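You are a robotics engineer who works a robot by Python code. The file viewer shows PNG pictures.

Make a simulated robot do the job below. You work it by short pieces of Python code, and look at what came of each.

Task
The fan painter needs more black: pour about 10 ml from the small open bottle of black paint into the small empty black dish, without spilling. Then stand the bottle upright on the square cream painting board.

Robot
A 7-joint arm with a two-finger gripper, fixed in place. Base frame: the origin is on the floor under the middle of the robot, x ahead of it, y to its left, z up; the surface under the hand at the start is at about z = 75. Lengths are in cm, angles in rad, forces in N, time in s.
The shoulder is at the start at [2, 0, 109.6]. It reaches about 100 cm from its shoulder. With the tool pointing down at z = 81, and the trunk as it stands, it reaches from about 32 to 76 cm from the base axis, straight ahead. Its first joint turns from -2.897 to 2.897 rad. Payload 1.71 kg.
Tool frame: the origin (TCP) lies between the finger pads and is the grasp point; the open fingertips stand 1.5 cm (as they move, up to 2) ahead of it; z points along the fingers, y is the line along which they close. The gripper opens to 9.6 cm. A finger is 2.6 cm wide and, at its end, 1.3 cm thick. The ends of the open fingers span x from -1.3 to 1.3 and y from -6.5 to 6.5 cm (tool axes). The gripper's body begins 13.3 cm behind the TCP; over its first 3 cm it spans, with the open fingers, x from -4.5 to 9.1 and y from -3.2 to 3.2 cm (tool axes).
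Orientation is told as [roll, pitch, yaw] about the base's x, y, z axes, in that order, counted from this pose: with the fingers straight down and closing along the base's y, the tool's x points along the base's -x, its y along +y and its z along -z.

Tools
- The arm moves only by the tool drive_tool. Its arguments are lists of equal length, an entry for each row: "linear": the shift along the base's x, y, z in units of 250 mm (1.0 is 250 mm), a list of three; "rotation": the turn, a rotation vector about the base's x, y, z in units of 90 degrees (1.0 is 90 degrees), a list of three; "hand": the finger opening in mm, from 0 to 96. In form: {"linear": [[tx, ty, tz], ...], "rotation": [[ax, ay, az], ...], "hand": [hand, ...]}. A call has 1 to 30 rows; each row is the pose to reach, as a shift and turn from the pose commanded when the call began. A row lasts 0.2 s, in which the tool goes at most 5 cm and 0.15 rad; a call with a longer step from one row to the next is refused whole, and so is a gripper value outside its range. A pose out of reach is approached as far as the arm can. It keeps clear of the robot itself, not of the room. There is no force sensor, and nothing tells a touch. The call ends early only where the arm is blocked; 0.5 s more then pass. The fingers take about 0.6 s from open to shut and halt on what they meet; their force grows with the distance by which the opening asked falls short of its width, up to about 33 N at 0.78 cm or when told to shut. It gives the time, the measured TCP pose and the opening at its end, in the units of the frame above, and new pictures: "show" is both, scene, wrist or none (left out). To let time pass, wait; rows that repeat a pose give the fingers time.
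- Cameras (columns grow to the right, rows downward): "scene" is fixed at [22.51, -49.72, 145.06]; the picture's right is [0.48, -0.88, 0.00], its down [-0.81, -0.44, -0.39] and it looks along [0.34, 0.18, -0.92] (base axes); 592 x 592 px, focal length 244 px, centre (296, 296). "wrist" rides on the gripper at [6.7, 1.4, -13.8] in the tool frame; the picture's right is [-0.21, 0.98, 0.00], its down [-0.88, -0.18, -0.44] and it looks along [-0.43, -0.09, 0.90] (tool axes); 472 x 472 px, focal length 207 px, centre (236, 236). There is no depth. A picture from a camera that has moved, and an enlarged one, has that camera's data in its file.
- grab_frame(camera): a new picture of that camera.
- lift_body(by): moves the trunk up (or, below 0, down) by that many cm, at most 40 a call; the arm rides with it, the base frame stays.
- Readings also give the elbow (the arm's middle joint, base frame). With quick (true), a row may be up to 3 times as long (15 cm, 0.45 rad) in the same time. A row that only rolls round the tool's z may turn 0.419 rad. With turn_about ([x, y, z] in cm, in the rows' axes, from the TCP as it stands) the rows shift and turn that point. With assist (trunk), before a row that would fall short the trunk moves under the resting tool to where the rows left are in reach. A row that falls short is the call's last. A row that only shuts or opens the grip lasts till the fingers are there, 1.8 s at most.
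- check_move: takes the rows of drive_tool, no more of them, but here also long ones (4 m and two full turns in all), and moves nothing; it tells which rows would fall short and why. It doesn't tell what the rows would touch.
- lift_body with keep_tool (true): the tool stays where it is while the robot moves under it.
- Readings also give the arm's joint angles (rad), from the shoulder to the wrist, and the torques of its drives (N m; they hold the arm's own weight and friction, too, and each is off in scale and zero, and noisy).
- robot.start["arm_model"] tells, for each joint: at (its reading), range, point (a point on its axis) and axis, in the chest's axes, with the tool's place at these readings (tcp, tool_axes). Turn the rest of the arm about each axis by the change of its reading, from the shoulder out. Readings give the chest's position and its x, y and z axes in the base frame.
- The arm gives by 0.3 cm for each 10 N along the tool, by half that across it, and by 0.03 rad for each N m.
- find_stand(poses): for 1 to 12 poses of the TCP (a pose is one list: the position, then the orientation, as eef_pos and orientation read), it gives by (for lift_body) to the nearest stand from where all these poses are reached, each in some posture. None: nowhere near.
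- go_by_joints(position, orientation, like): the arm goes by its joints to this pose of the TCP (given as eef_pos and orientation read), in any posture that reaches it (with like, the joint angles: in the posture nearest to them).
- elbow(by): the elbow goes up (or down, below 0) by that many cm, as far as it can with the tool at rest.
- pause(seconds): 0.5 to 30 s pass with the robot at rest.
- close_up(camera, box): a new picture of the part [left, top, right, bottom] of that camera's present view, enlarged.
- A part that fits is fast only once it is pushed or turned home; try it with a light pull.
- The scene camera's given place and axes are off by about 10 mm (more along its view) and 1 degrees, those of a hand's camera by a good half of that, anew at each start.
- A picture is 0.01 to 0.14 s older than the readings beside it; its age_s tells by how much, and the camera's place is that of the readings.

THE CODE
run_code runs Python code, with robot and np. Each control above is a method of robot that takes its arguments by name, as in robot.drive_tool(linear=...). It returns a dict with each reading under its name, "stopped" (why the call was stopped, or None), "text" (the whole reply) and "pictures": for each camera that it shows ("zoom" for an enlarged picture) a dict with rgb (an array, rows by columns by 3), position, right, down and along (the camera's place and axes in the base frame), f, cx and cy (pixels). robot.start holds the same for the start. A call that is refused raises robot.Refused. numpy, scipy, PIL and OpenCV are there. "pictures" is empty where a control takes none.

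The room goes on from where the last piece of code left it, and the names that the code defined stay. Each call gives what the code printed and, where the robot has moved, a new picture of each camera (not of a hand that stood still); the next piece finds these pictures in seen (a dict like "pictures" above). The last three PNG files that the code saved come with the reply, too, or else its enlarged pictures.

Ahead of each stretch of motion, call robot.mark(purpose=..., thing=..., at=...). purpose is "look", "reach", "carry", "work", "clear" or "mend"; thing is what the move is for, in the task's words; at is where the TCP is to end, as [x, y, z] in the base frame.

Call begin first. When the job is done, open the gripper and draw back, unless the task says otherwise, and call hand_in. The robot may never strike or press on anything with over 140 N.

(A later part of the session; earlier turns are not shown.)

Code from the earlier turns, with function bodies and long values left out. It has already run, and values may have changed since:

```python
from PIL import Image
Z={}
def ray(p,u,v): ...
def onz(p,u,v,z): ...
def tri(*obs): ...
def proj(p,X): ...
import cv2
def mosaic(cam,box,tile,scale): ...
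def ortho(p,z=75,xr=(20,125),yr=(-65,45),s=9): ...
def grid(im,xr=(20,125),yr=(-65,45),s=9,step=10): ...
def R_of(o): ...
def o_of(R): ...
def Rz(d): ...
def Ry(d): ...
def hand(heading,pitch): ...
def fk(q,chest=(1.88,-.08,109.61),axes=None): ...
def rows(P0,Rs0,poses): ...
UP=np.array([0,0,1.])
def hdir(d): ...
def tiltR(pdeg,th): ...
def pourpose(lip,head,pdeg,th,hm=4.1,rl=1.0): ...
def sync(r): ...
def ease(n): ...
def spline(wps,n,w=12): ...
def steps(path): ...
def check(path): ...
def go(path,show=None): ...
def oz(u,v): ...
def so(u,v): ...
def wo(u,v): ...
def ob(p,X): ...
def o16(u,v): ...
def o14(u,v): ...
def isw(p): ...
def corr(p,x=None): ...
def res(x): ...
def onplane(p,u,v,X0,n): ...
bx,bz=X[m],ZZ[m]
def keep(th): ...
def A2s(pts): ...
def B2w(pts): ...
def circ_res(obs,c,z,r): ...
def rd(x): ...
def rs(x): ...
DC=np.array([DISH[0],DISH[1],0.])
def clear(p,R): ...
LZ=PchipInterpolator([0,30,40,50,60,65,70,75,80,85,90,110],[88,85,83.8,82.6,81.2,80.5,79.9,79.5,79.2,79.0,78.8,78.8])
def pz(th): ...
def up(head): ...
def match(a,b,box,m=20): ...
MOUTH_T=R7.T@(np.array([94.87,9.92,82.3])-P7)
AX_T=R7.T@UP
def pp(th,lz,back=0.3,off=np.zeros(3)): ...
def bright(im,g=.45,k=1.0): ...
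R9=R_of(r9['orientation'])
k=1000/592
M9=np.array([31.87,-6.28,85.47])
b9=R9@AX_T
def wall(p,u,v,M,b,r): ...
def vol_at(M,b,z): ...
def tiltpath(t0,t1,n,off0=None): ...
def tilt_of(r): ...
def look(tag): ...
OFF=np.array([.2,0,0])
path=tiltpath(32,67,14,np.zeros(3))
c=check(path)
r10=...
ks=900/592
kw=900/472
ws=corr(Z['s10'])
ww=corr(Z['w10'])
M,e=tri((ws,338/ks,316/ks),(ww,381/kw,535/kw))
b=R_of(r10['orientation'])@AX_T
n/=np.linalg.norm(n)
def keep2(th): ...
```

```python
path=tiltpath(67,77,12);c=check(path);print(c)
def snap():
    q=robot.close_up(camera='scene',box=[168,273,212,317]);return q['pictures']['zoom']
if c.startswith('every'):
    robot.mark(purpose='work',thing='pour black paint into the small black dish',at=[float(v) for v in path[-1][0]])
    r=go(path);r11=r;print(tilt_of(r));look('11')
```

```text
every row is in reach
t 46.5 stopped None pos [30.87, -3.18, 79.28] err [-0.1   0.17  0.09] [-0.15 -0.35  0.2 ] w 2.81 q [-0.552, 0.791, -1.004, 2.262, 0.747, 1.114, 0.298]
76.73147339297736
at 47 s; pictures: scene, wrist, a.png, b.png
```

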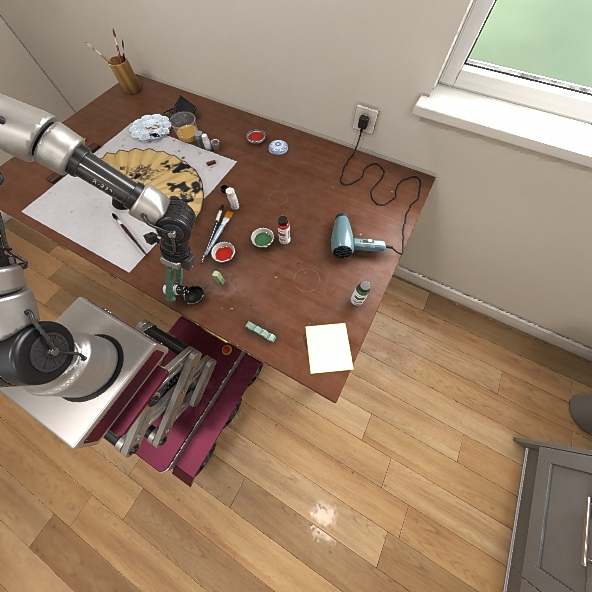

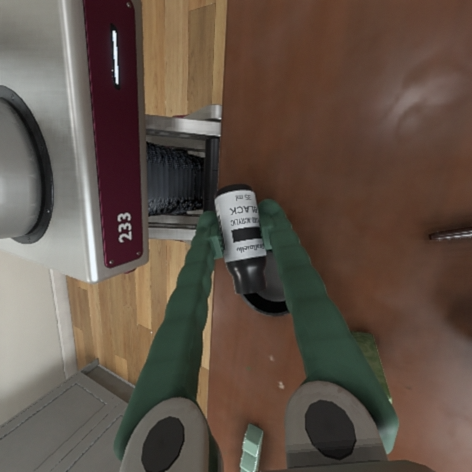

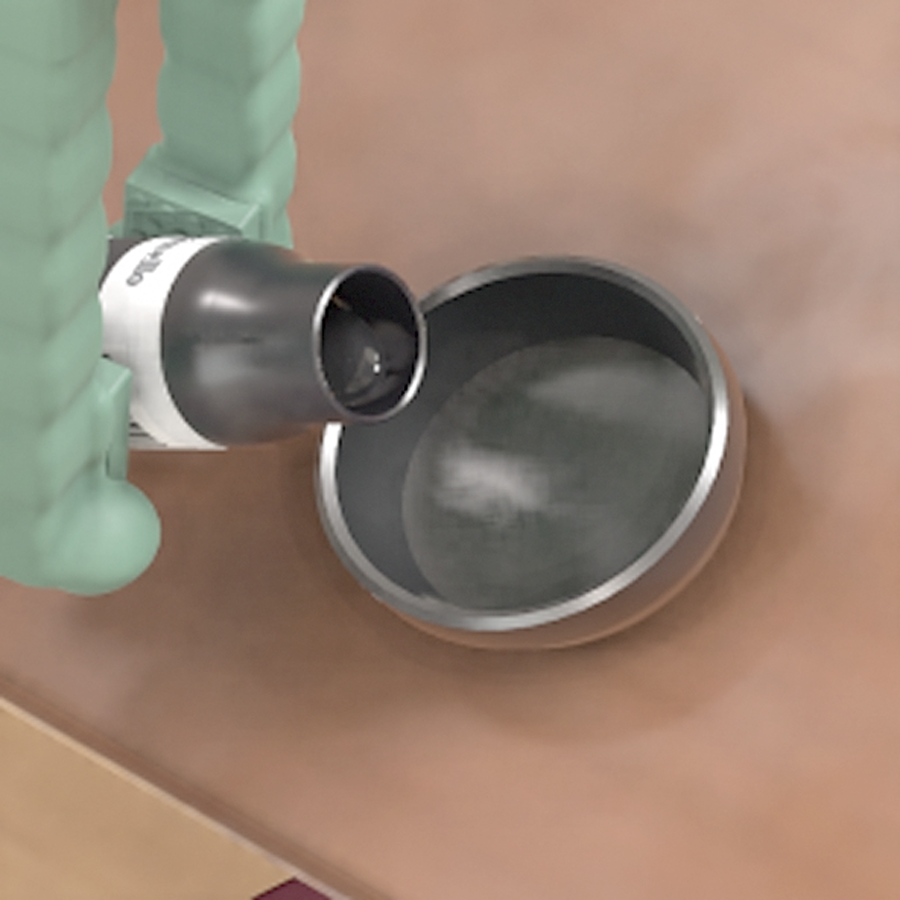

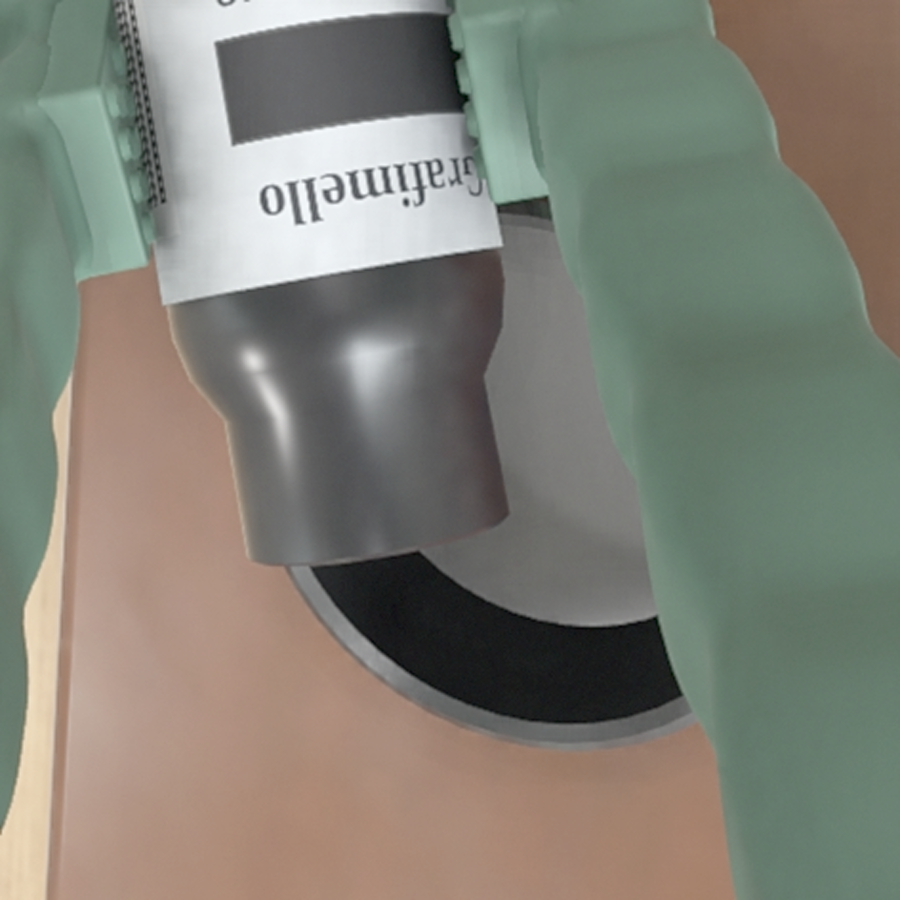

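```python
Z['m11']=robot.close_up(camera='scene',box=[179,283,195,299])['pictures']['zoom']
ws=corr(Z['m11']);ww=corr(Z['w11'])
M,e=tri((corr(Z['s11']),369/ks,343/ks),(ww,380/kw,535/kw));b=R_of(r11['orientation'])@AX_T;print(M,e)
im=cv2.resize(bright(Z['m11']['rgb'],.45,1.3),(900,900),interpolation=cv2.INTER_CUBIC);im2=im.copy()
n=np.cross(np.cross(b,-UP),b);n/=np.linalg.norm(n);sd=np.cross(b,n);lipz=(M+1.06*n)[2]
for dz,col in((-.15,(255,0,0)),(0,(255,255,0)),(.2,(0,255,0)),(.4,(0,255,255))):
    print(dz,vol_at(M,b,lipz+dz))
    for a in np.linspace(-np.pi/2,np.pi/2,90):
        X=M+1.06*(np.cos(a)*n+np.sin(a)*sd);t=(lipz+dz-X[2])/b[2]
        if -1.2<t<=0:
            u=proj(ws,X+t*b)*ks;cv2.circle(im2,(int(u[0]),int(u[1])),2,col,-1)
Image.fromarray(np.hstack([im[150:750,100:700],im2[150:750,100:700]])).save('a.png')
```

```text
[32.34 -7.04 80.44] [0.05, 0.05]
-0.15 16.064768000000004
0 18.715840000000004
0.2 22.429248000000005
0.4 26.182080000000003
at 49 s; pictures: a.png
```

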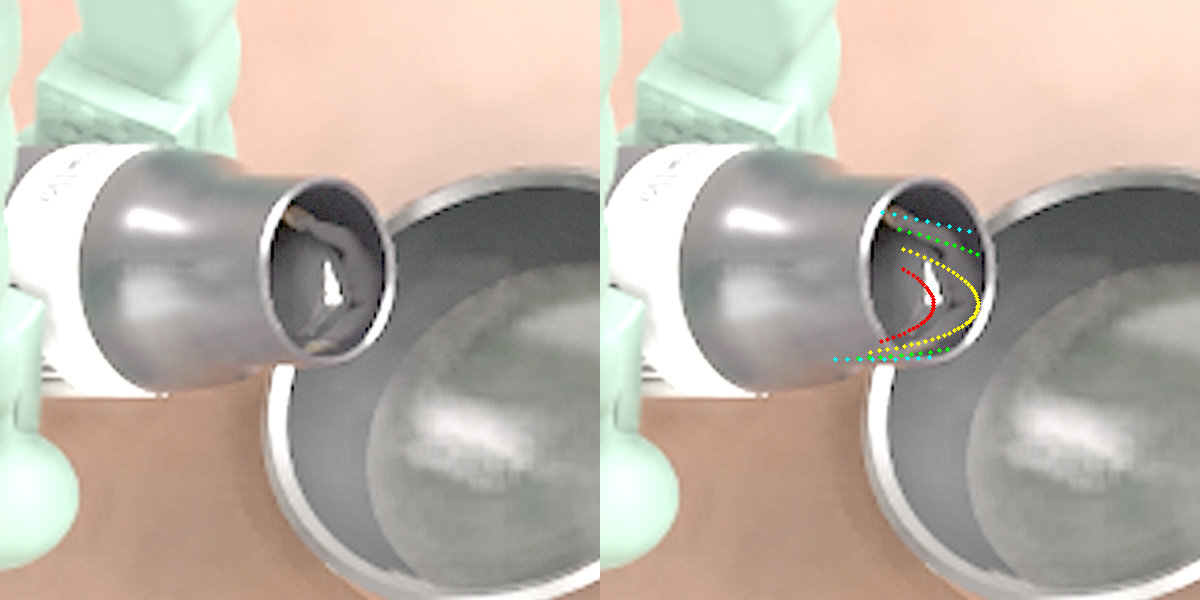

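```python
import time
def series(n,dt=0.0):
    out=[]
    for i in range(n):
        q=robot.close_up(camera='scene',box=[176,278,210,312]);out.append(q['pictures']['zoom'])
        if dt: time.sleep(dt)
    return out
def sheet(ps,name='c.png',cols=3,sz=420):
    ims=[cv2.resize(bright(p['rgb'],.6),(sz,sz),interpolation=cv2.INTER_AREA) for p in ps]
    while len(ims)%cols: ims.append(np.zeros_like(ims[0]))
    Image.fromarray(np.vstack([np.hstack(ims[i:i+cols]) for i in range(0,len(ims),cols)])).save(name)
path=tiltpath(77,79.5,5)
robot.mark(purpose='work',thing='pour black paint into the small black dish',at=[float(v) for v in path[-1][0]])
r=go(path);r12=r;print(tilt_of(r));ser=series(6,.3);sheet(ser);look('12')
```

```text
t 50.1 stopped None pos [30.92, -3.18, 79.32] err [-0.05  0.16  0.09] [-0.14 -0.24  0.25] w 2.81 q [-0.511, 0.799, -0.981, 2.241, 0.742, 1.15, 0.278]
79.27739280016856
at 50 s; pictures: scene, wrist, c.png, a.png, b.png
```

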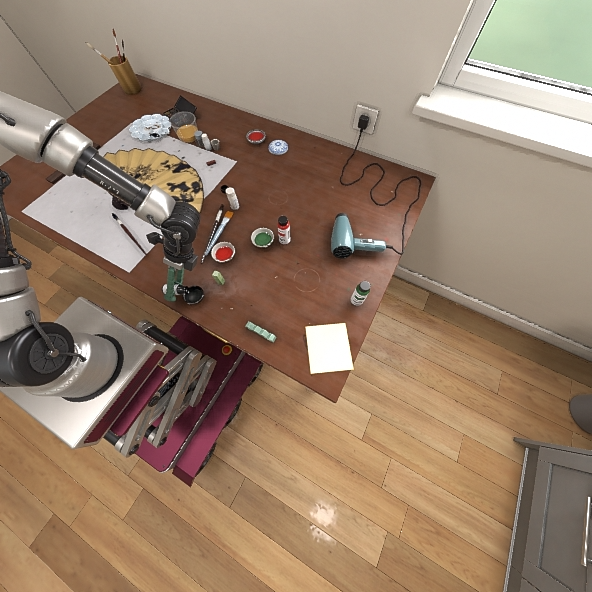

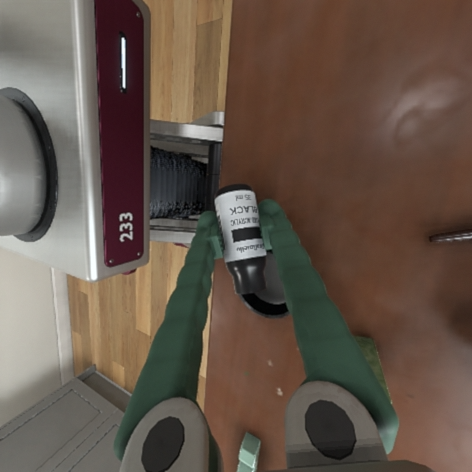

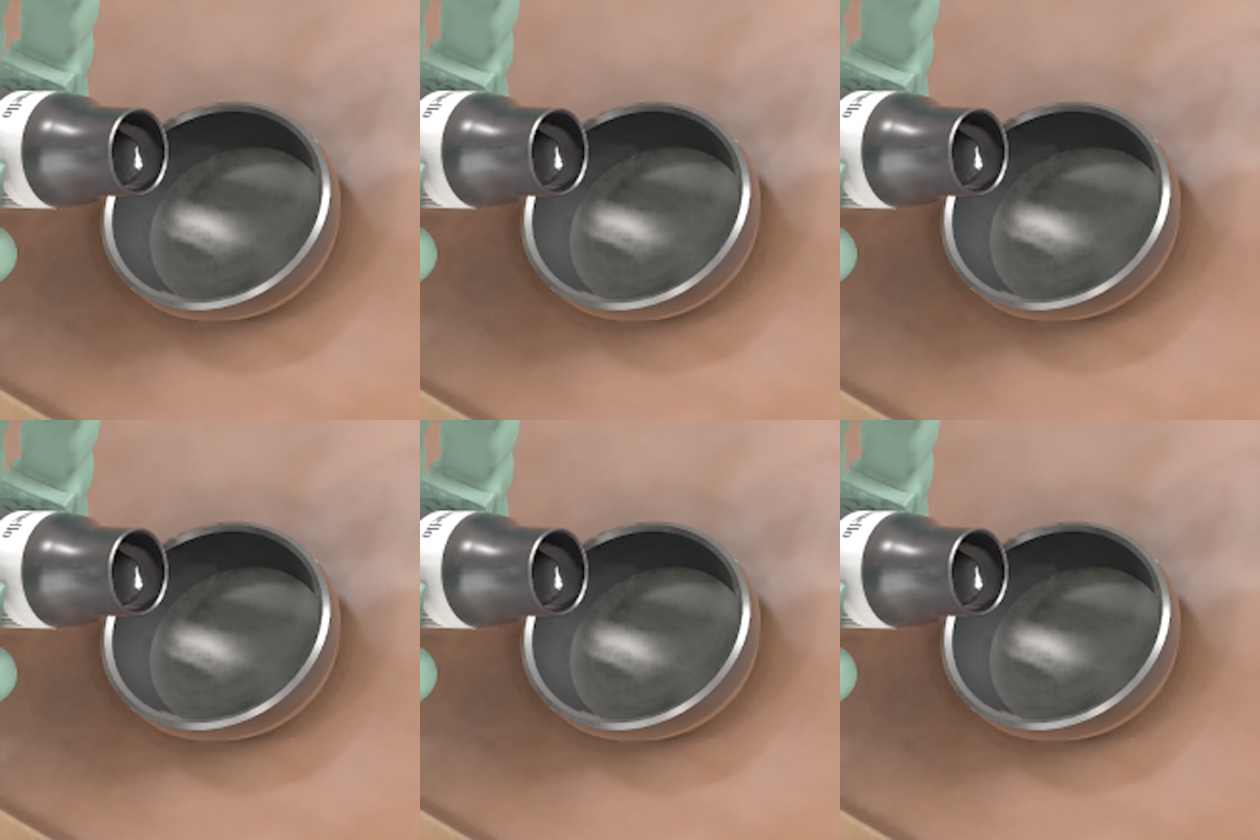

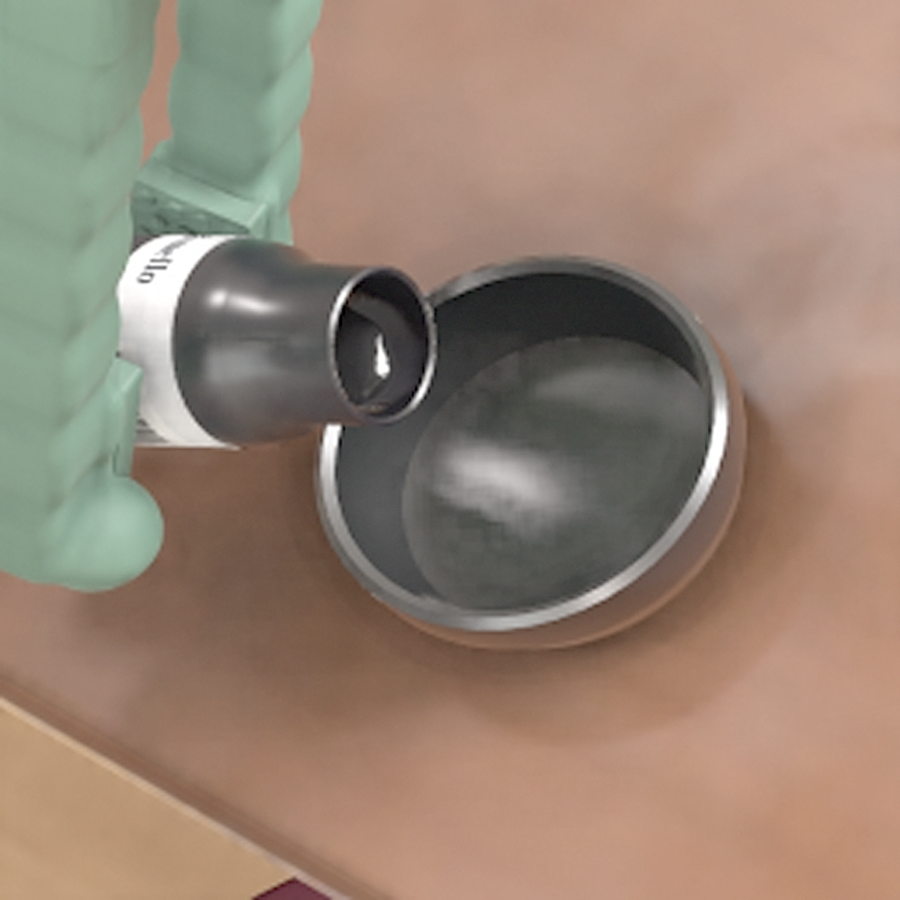

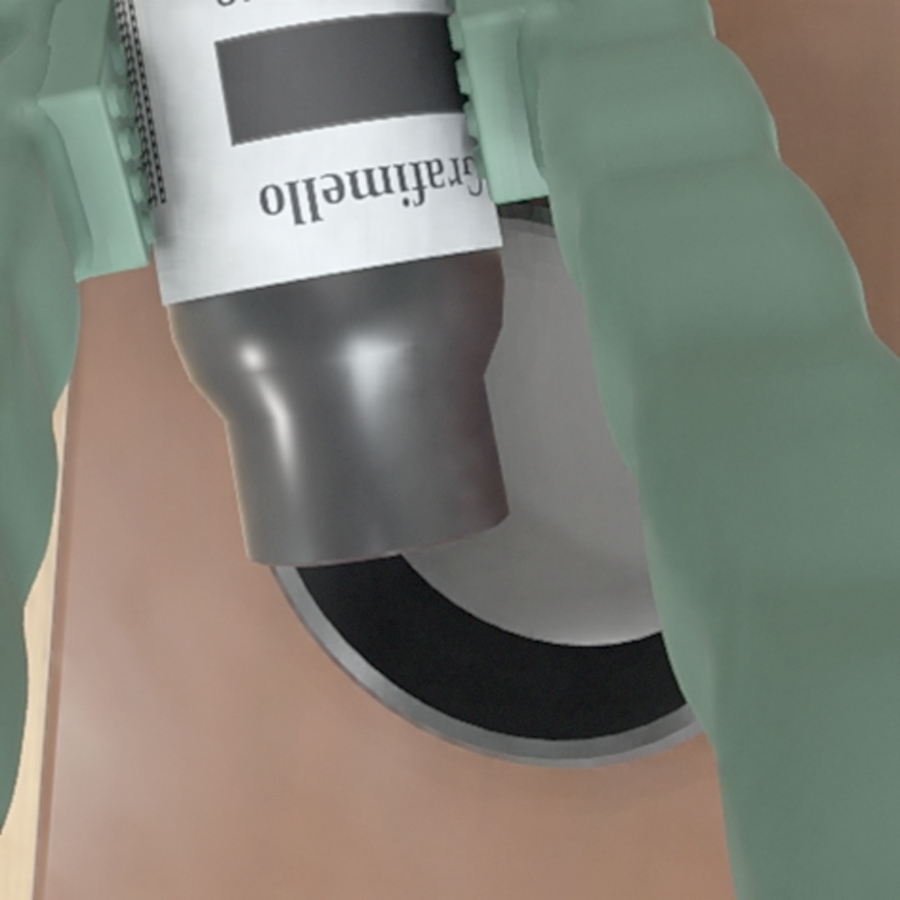

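```python
path=tiltpath(79.5,82,5)
robot.mark(purpose='work',thing='pour black paint into the small black dish',at=[float(v) for v in path[-1][0]])
r=go(path);r13=r;print(tilt_of(r));ser=series(3,.2);sheet(ser);look('13')
```

```text
t 51.6 stopped None pos [30.99, -3.21, 79.33] err [0.02 0.14 0.02] [0.19 0.01 0.08] w 2.81 q [-0.469, 0.81, -0.958, 2.22, 0.735, 1.19, 0.257]
82.18014089375987
at 52 s; pictures: scene, wrist, c.png, a.png, b.png
```

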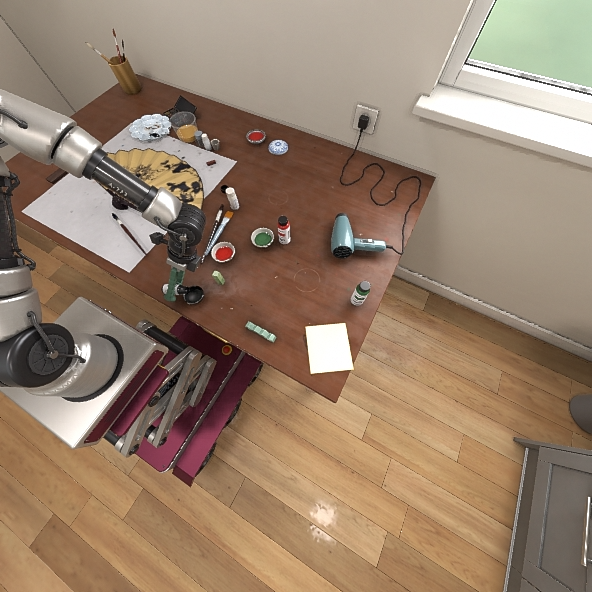

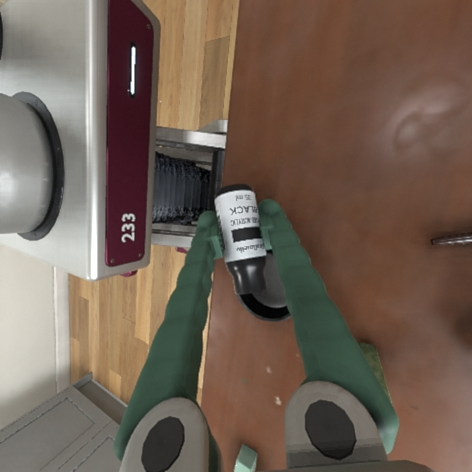

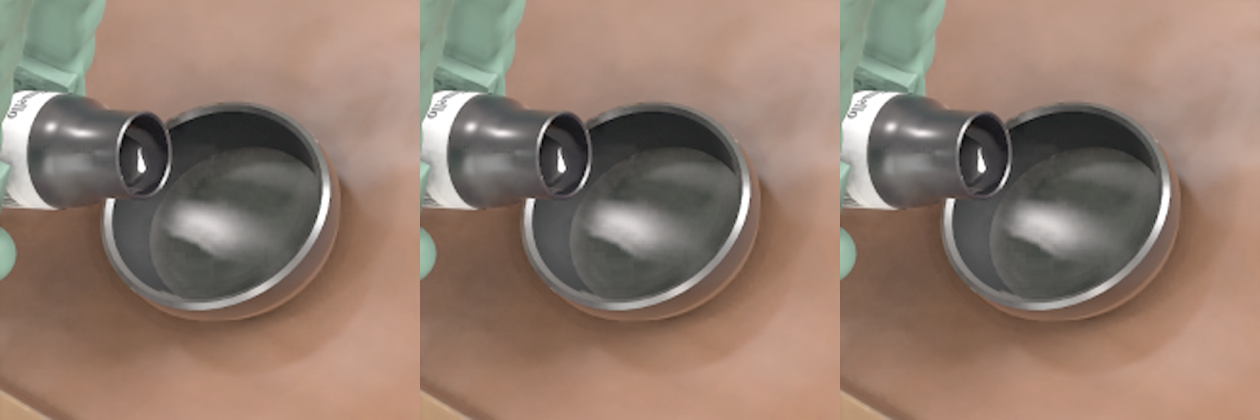

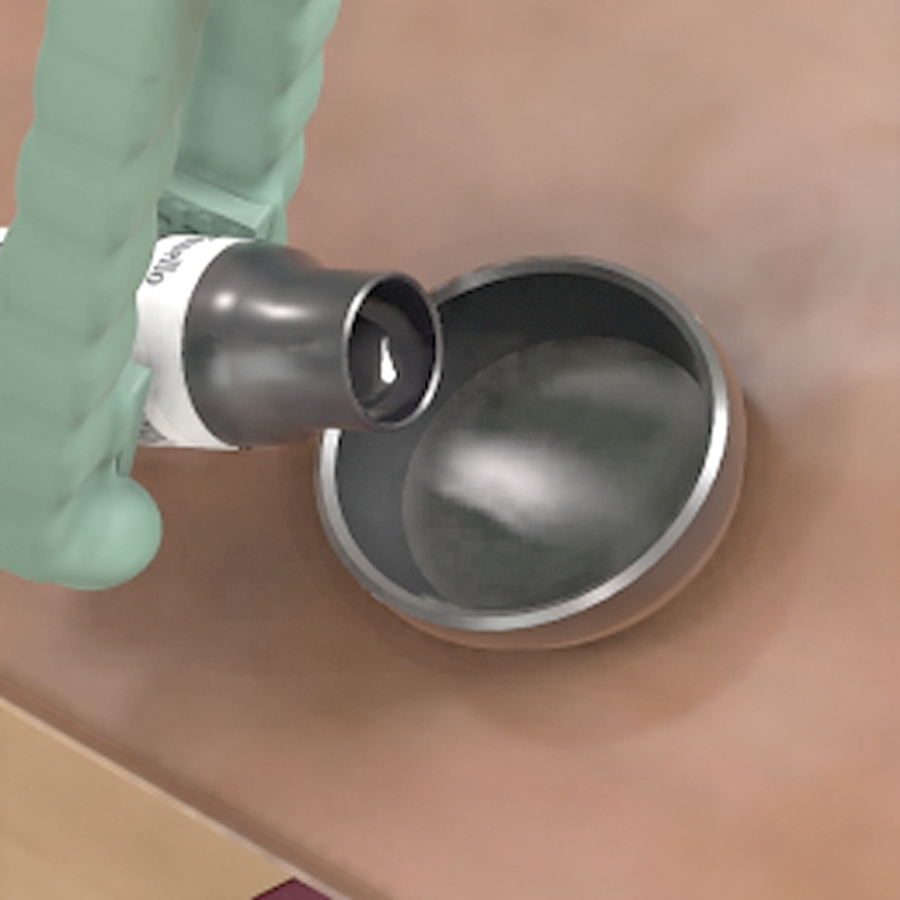

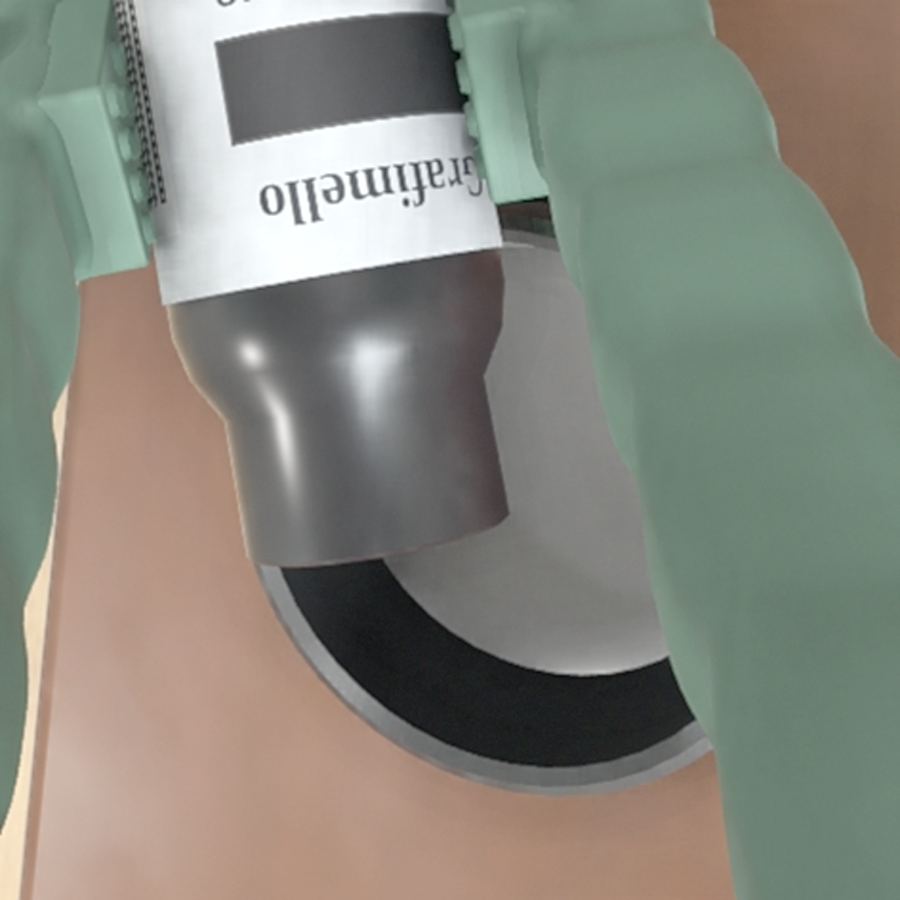

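```python
def mouthview(r,tag,uvs,levels=(0,.2,.4,.6)):
    p=robot.close_up(camera='scene',box=[180,284,194,298])['pictures']['zoom'];ws=corr(p)
    M,e=tri((corr(Z['s'+tag]),uvs[0]/ks,uvs[1]/ks),(corr(Z['w'+tag]),380/kw,535/kw));b=R_of(r['orientation'])@AX_T;print(M,e)
    im=cv2.resize(bright(p['rgb'],.45,1.4),(900,900),interpolation=cv2.INTER_CUBIC);im2=im.copy()
    n=np.cross(np.cross(b,-UP),b);n/=np.linalg.norm(n);sd=np.cross(b,n);lipz=(M+1.06*n)[2]
    for dz,col in zip(levels,((255,0,0),(255,255,0),(0,255,0),(0,255,255))):
        print(dz,round(vol_at(M,b,lipz+dz),1))
        for a in np.linspace(-np.pi/2,np.pi/2,200):
            X=M+1.06*(np.cos(a)*n+np.sin(a)*sd);t=(lipz+dz-X[2])/b[2]
            if -1.2<t<=0:
                u=proj(ws,X+t*b)*ks;cv2.circle(im2,(int(u[0]),int(u[1])),2,col,-1)
    Image.fromarray(np.hstack([im[150:750,150:750],im2[150:750,150:750]])).save('a.png')
mouthview(r13,'13',(393,351))
p=robot.close_up(camera='wrist',box=[170,160,350,340])['pictures']['zoom'];Image.fromarray(bright(p['rgb'],.7)).resize((944,944),Image.BICUBIC).save('b.png')
p=robot.close_up(camera='scene',box=[150,262,220,332])['pictures']['zoom'];Image.fromarray(bright(p['rgb'],.7)).resize((944,944),Image.BICUBIC).save('c.png')
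```

```text
[32.43 -7.14 80.05] [0.1, 0.1]
0 11.5
0.2 15.1
0.4 18.9
0.6 22.8
at 52 s; pictures: a.png, b.png, c.png
```

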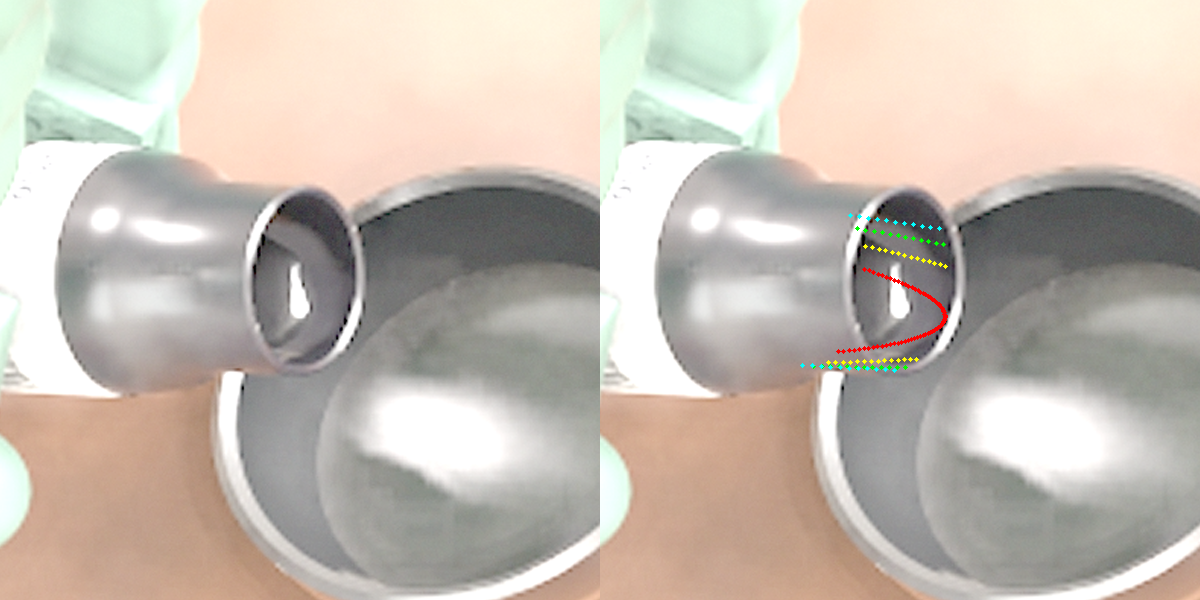

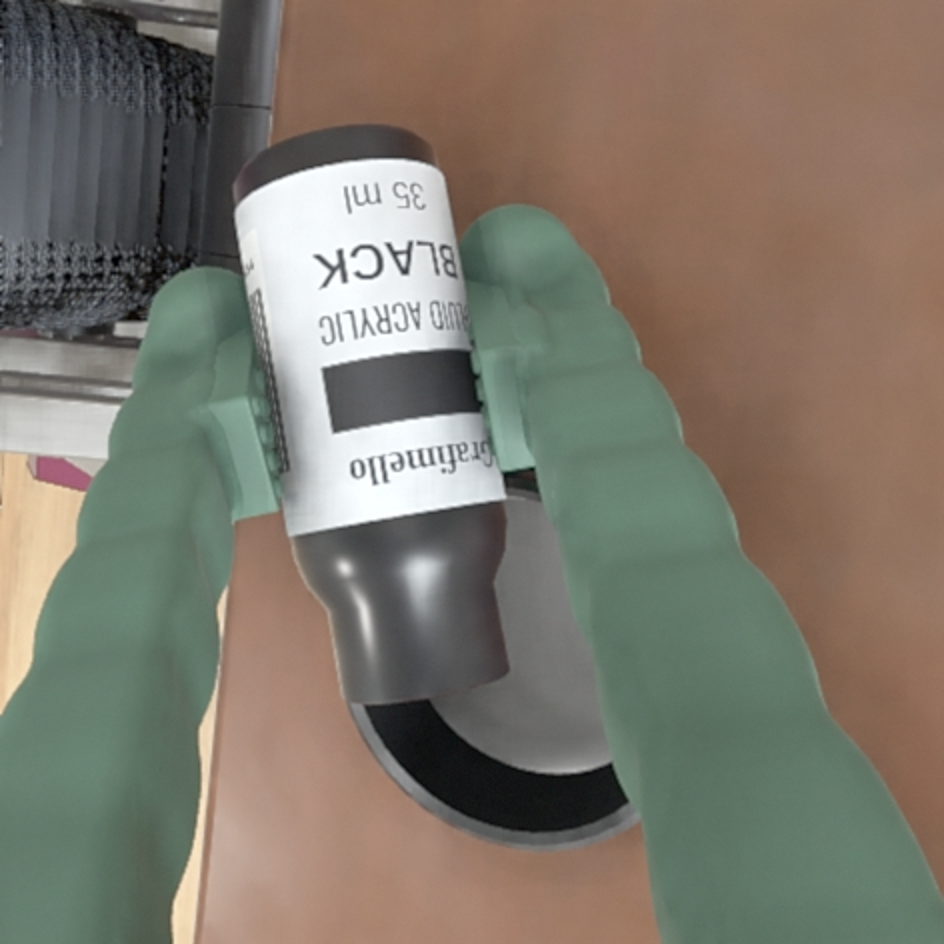

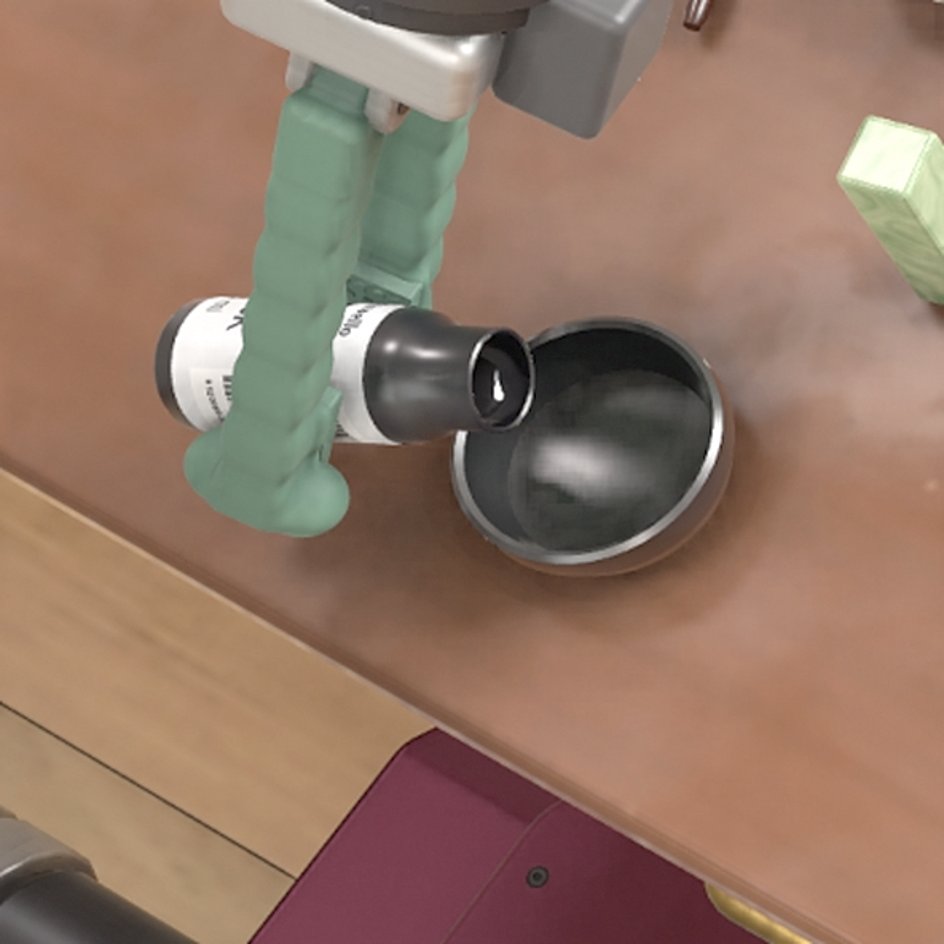

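```python
r=robot.pause(seconds=2);print(r['time']);ser=series(3,.2);sheet(ser);look('14')
```

```text
53.6
at 54 s; pictures: scene, wrist, c.png, a.png, b.png
```

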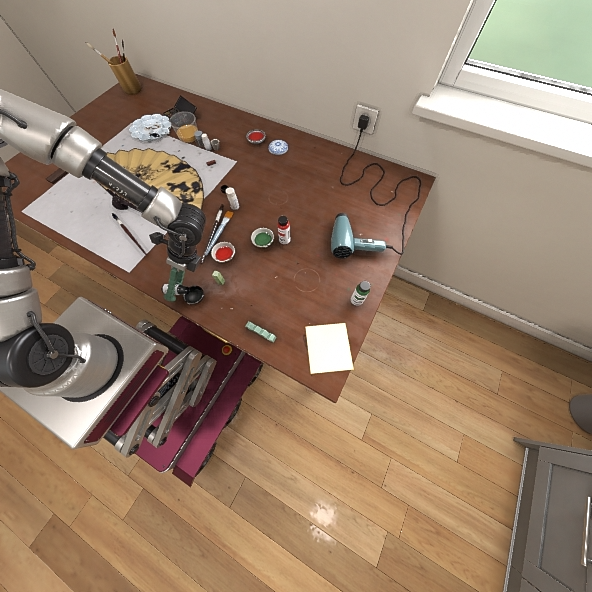

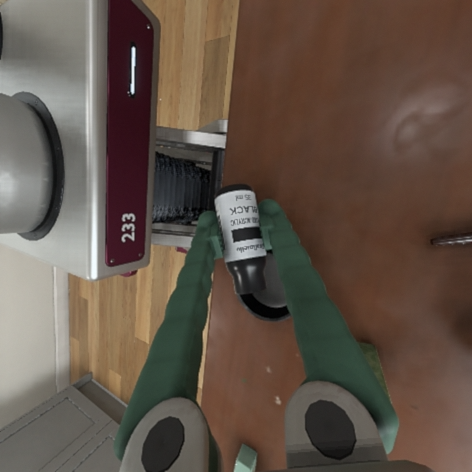

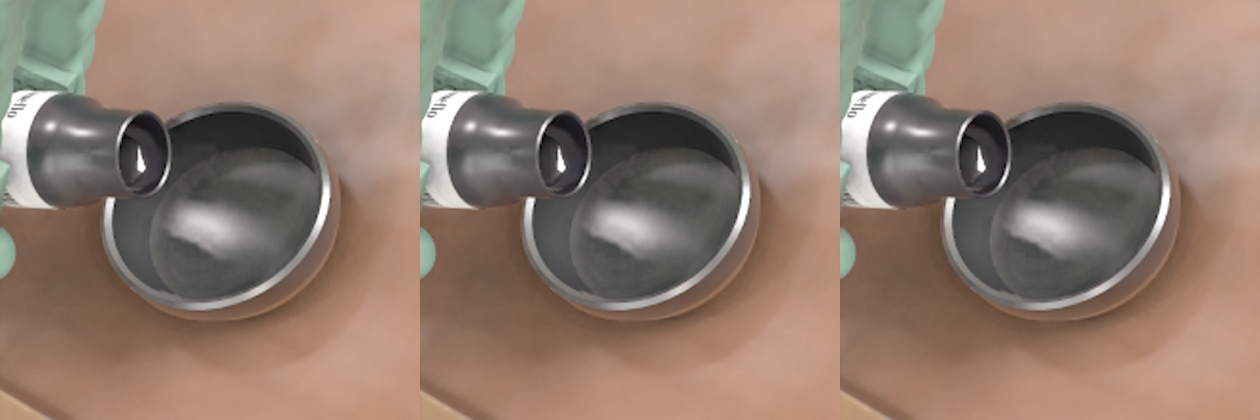

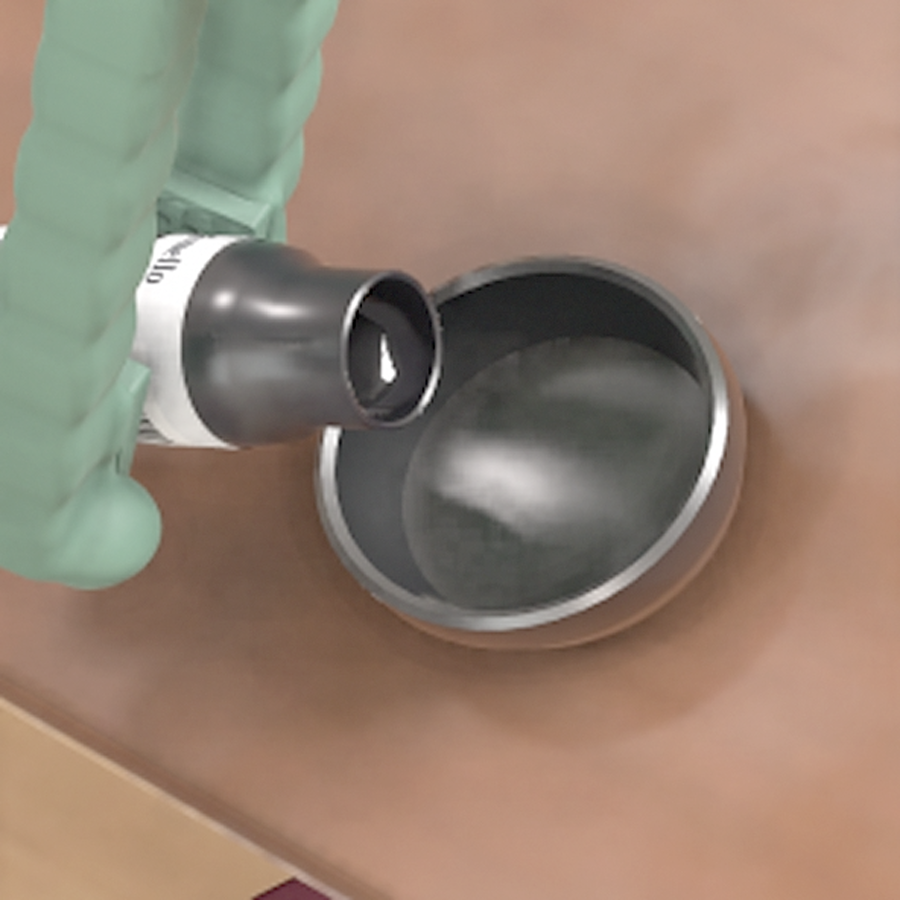

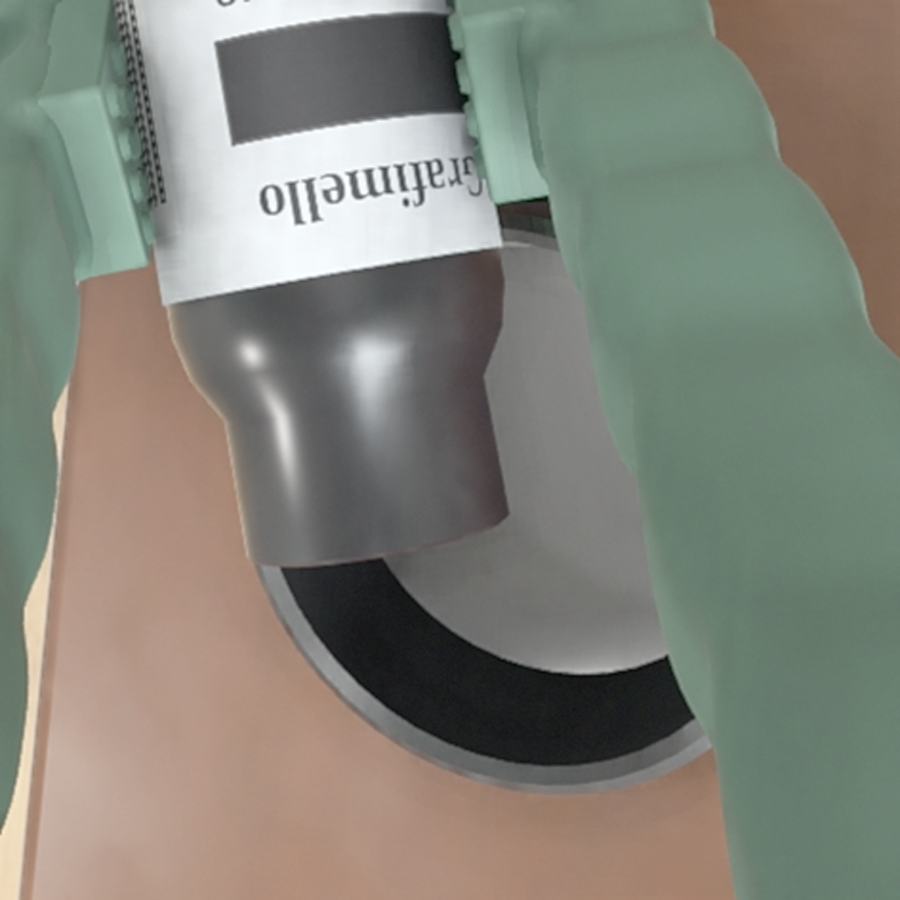

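```python
def wsnap(): return robot.close_up(camera='wrist',box=[205,225,315,335])['pictures']['zoom']
def floorstat(p):
    g=p['rgb'].astype(float).mean(2);reg=g[int(380/kw):int(630/kw),int(525/kw):int(595/kw)]
    return round(float(reg.mean()),1),round(float(reg.std()),1),round(float((reg<45).mean()),2)
print('dry',floorstat(Z['w14']),floorstat(Z['w12']),floorstat(Z['w11']))
TH=82;ser=[];sers=[]
for t1 in (84,86):
    path=tiltpath(TH,t1,4)
    robot.mark(purpose='work',thing='pour black paint into the small black dish',at=[float(v) for v in path[-1][0]])
    r=go(path);TH=t1;print(tilt_of(r));r15=r
    p=wsnap();fs=floorstat(p);print(fs);ser.append(p);ser+=series(1)
    if fs[2]>.02 or fs[1]>12:
        p=wsnap();fs2=floorstat(p);print(fs2);ser.append(p);ser+=series(1)
        if fs2[2]>.9 and fs[2]>.9:
            r=go(tiltpath(TH,76,4));TH=76;print('tilted back')
        break
look('15');sheet(ser,cols=2,sz=500)
```

```text
dry (77.1, 6.6, 0.0) (71.2, 6.9, 0.0) (68.9, 12.4, 0.03)
t 54.4 stopped None pos [30.91, -3.29, 79.34] err [-0.07  0.06 -0.04] [-0.32  0.31  0.4 ] w 2.81 q [-0.449, 0.817, -0.946, 2.206, 0.726, 1.216, 0.248]
83.82133462500187
(69.0, 21.2, 0.06)
(77.4, 13.4, 0.02)
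at 55 s; pictures: scene, wrist, a.png, b.png, c.png
```

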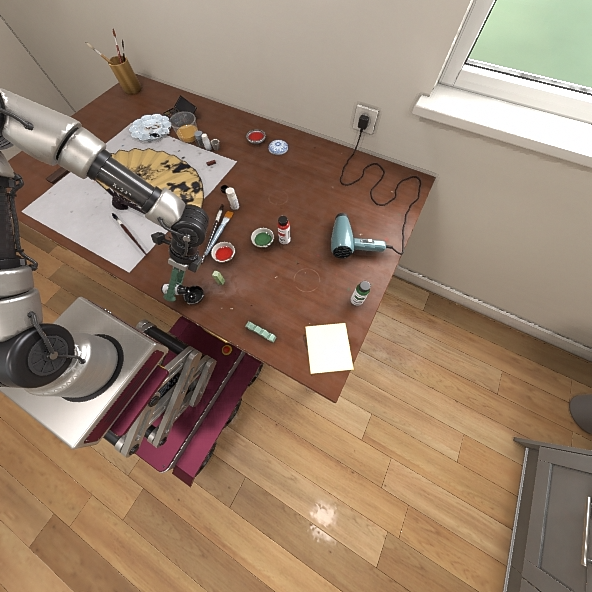

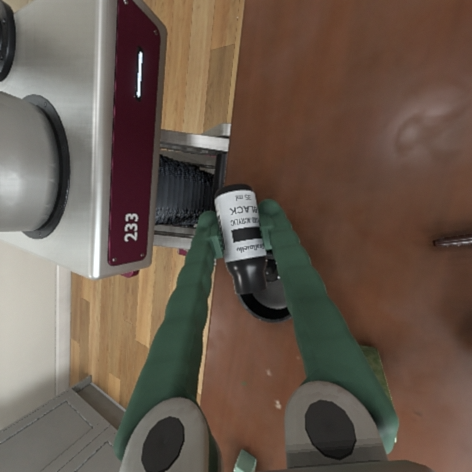

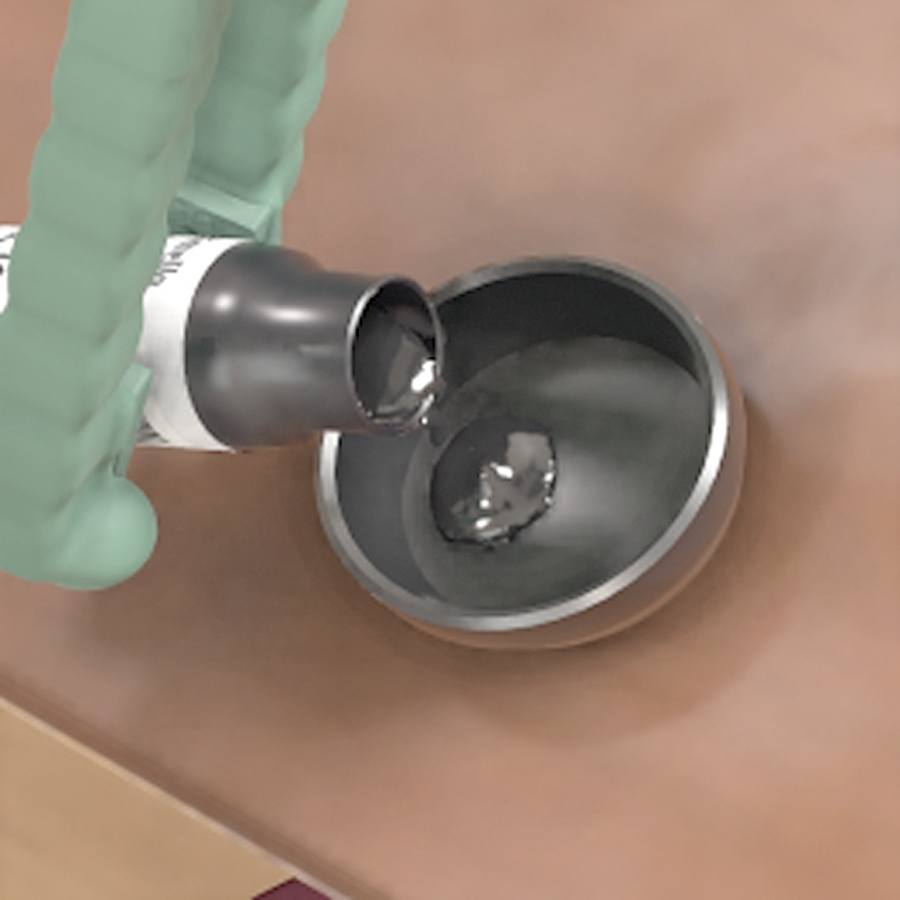

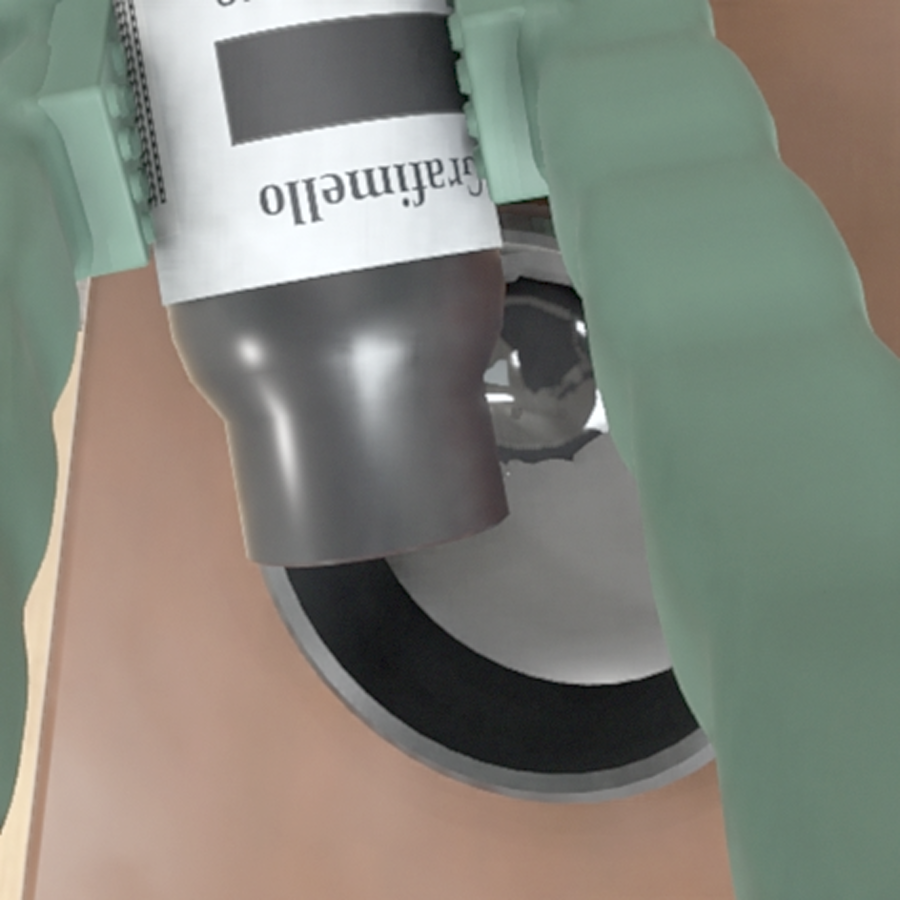

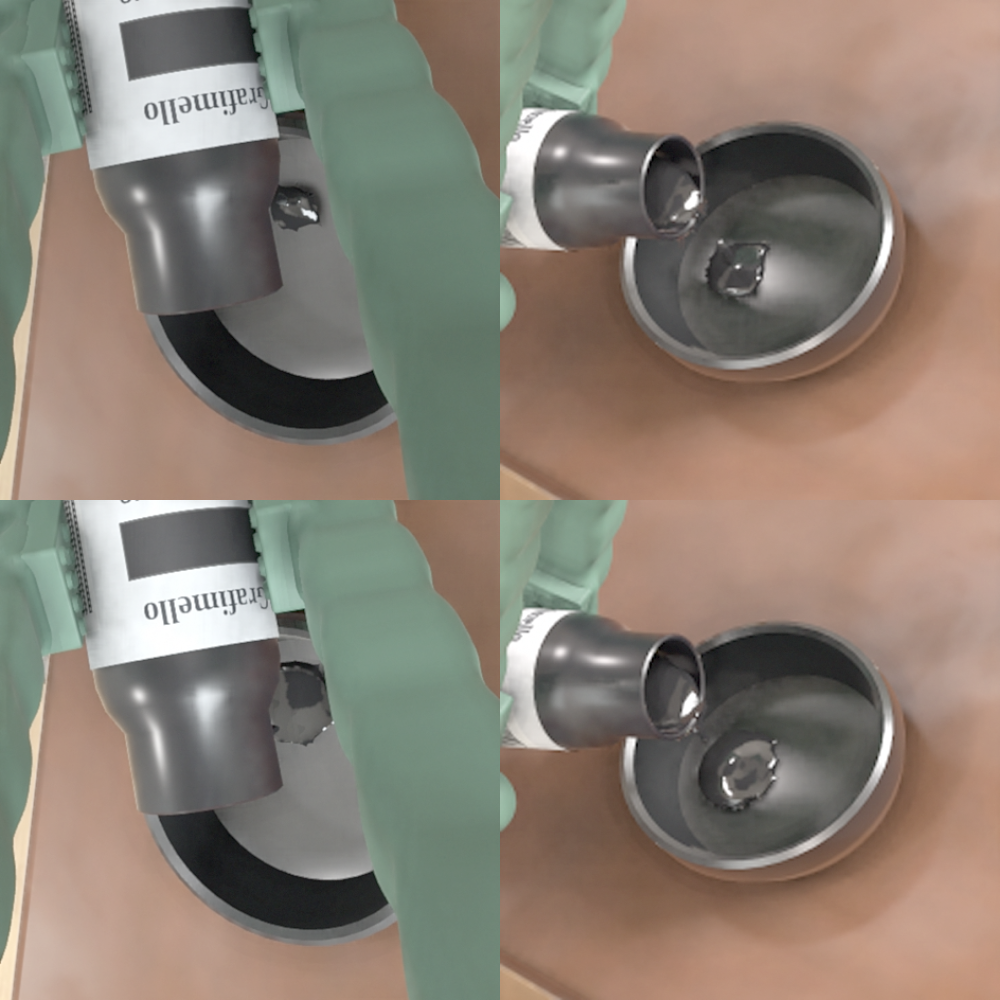

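```python
look('16');print(robot.close_up(camera='scene',box=[176,278,210,312])['text'])
```

```text
16.00 times; it has an f, cx and cy of its own
at 60 s; pictures: a.png, b.png
```

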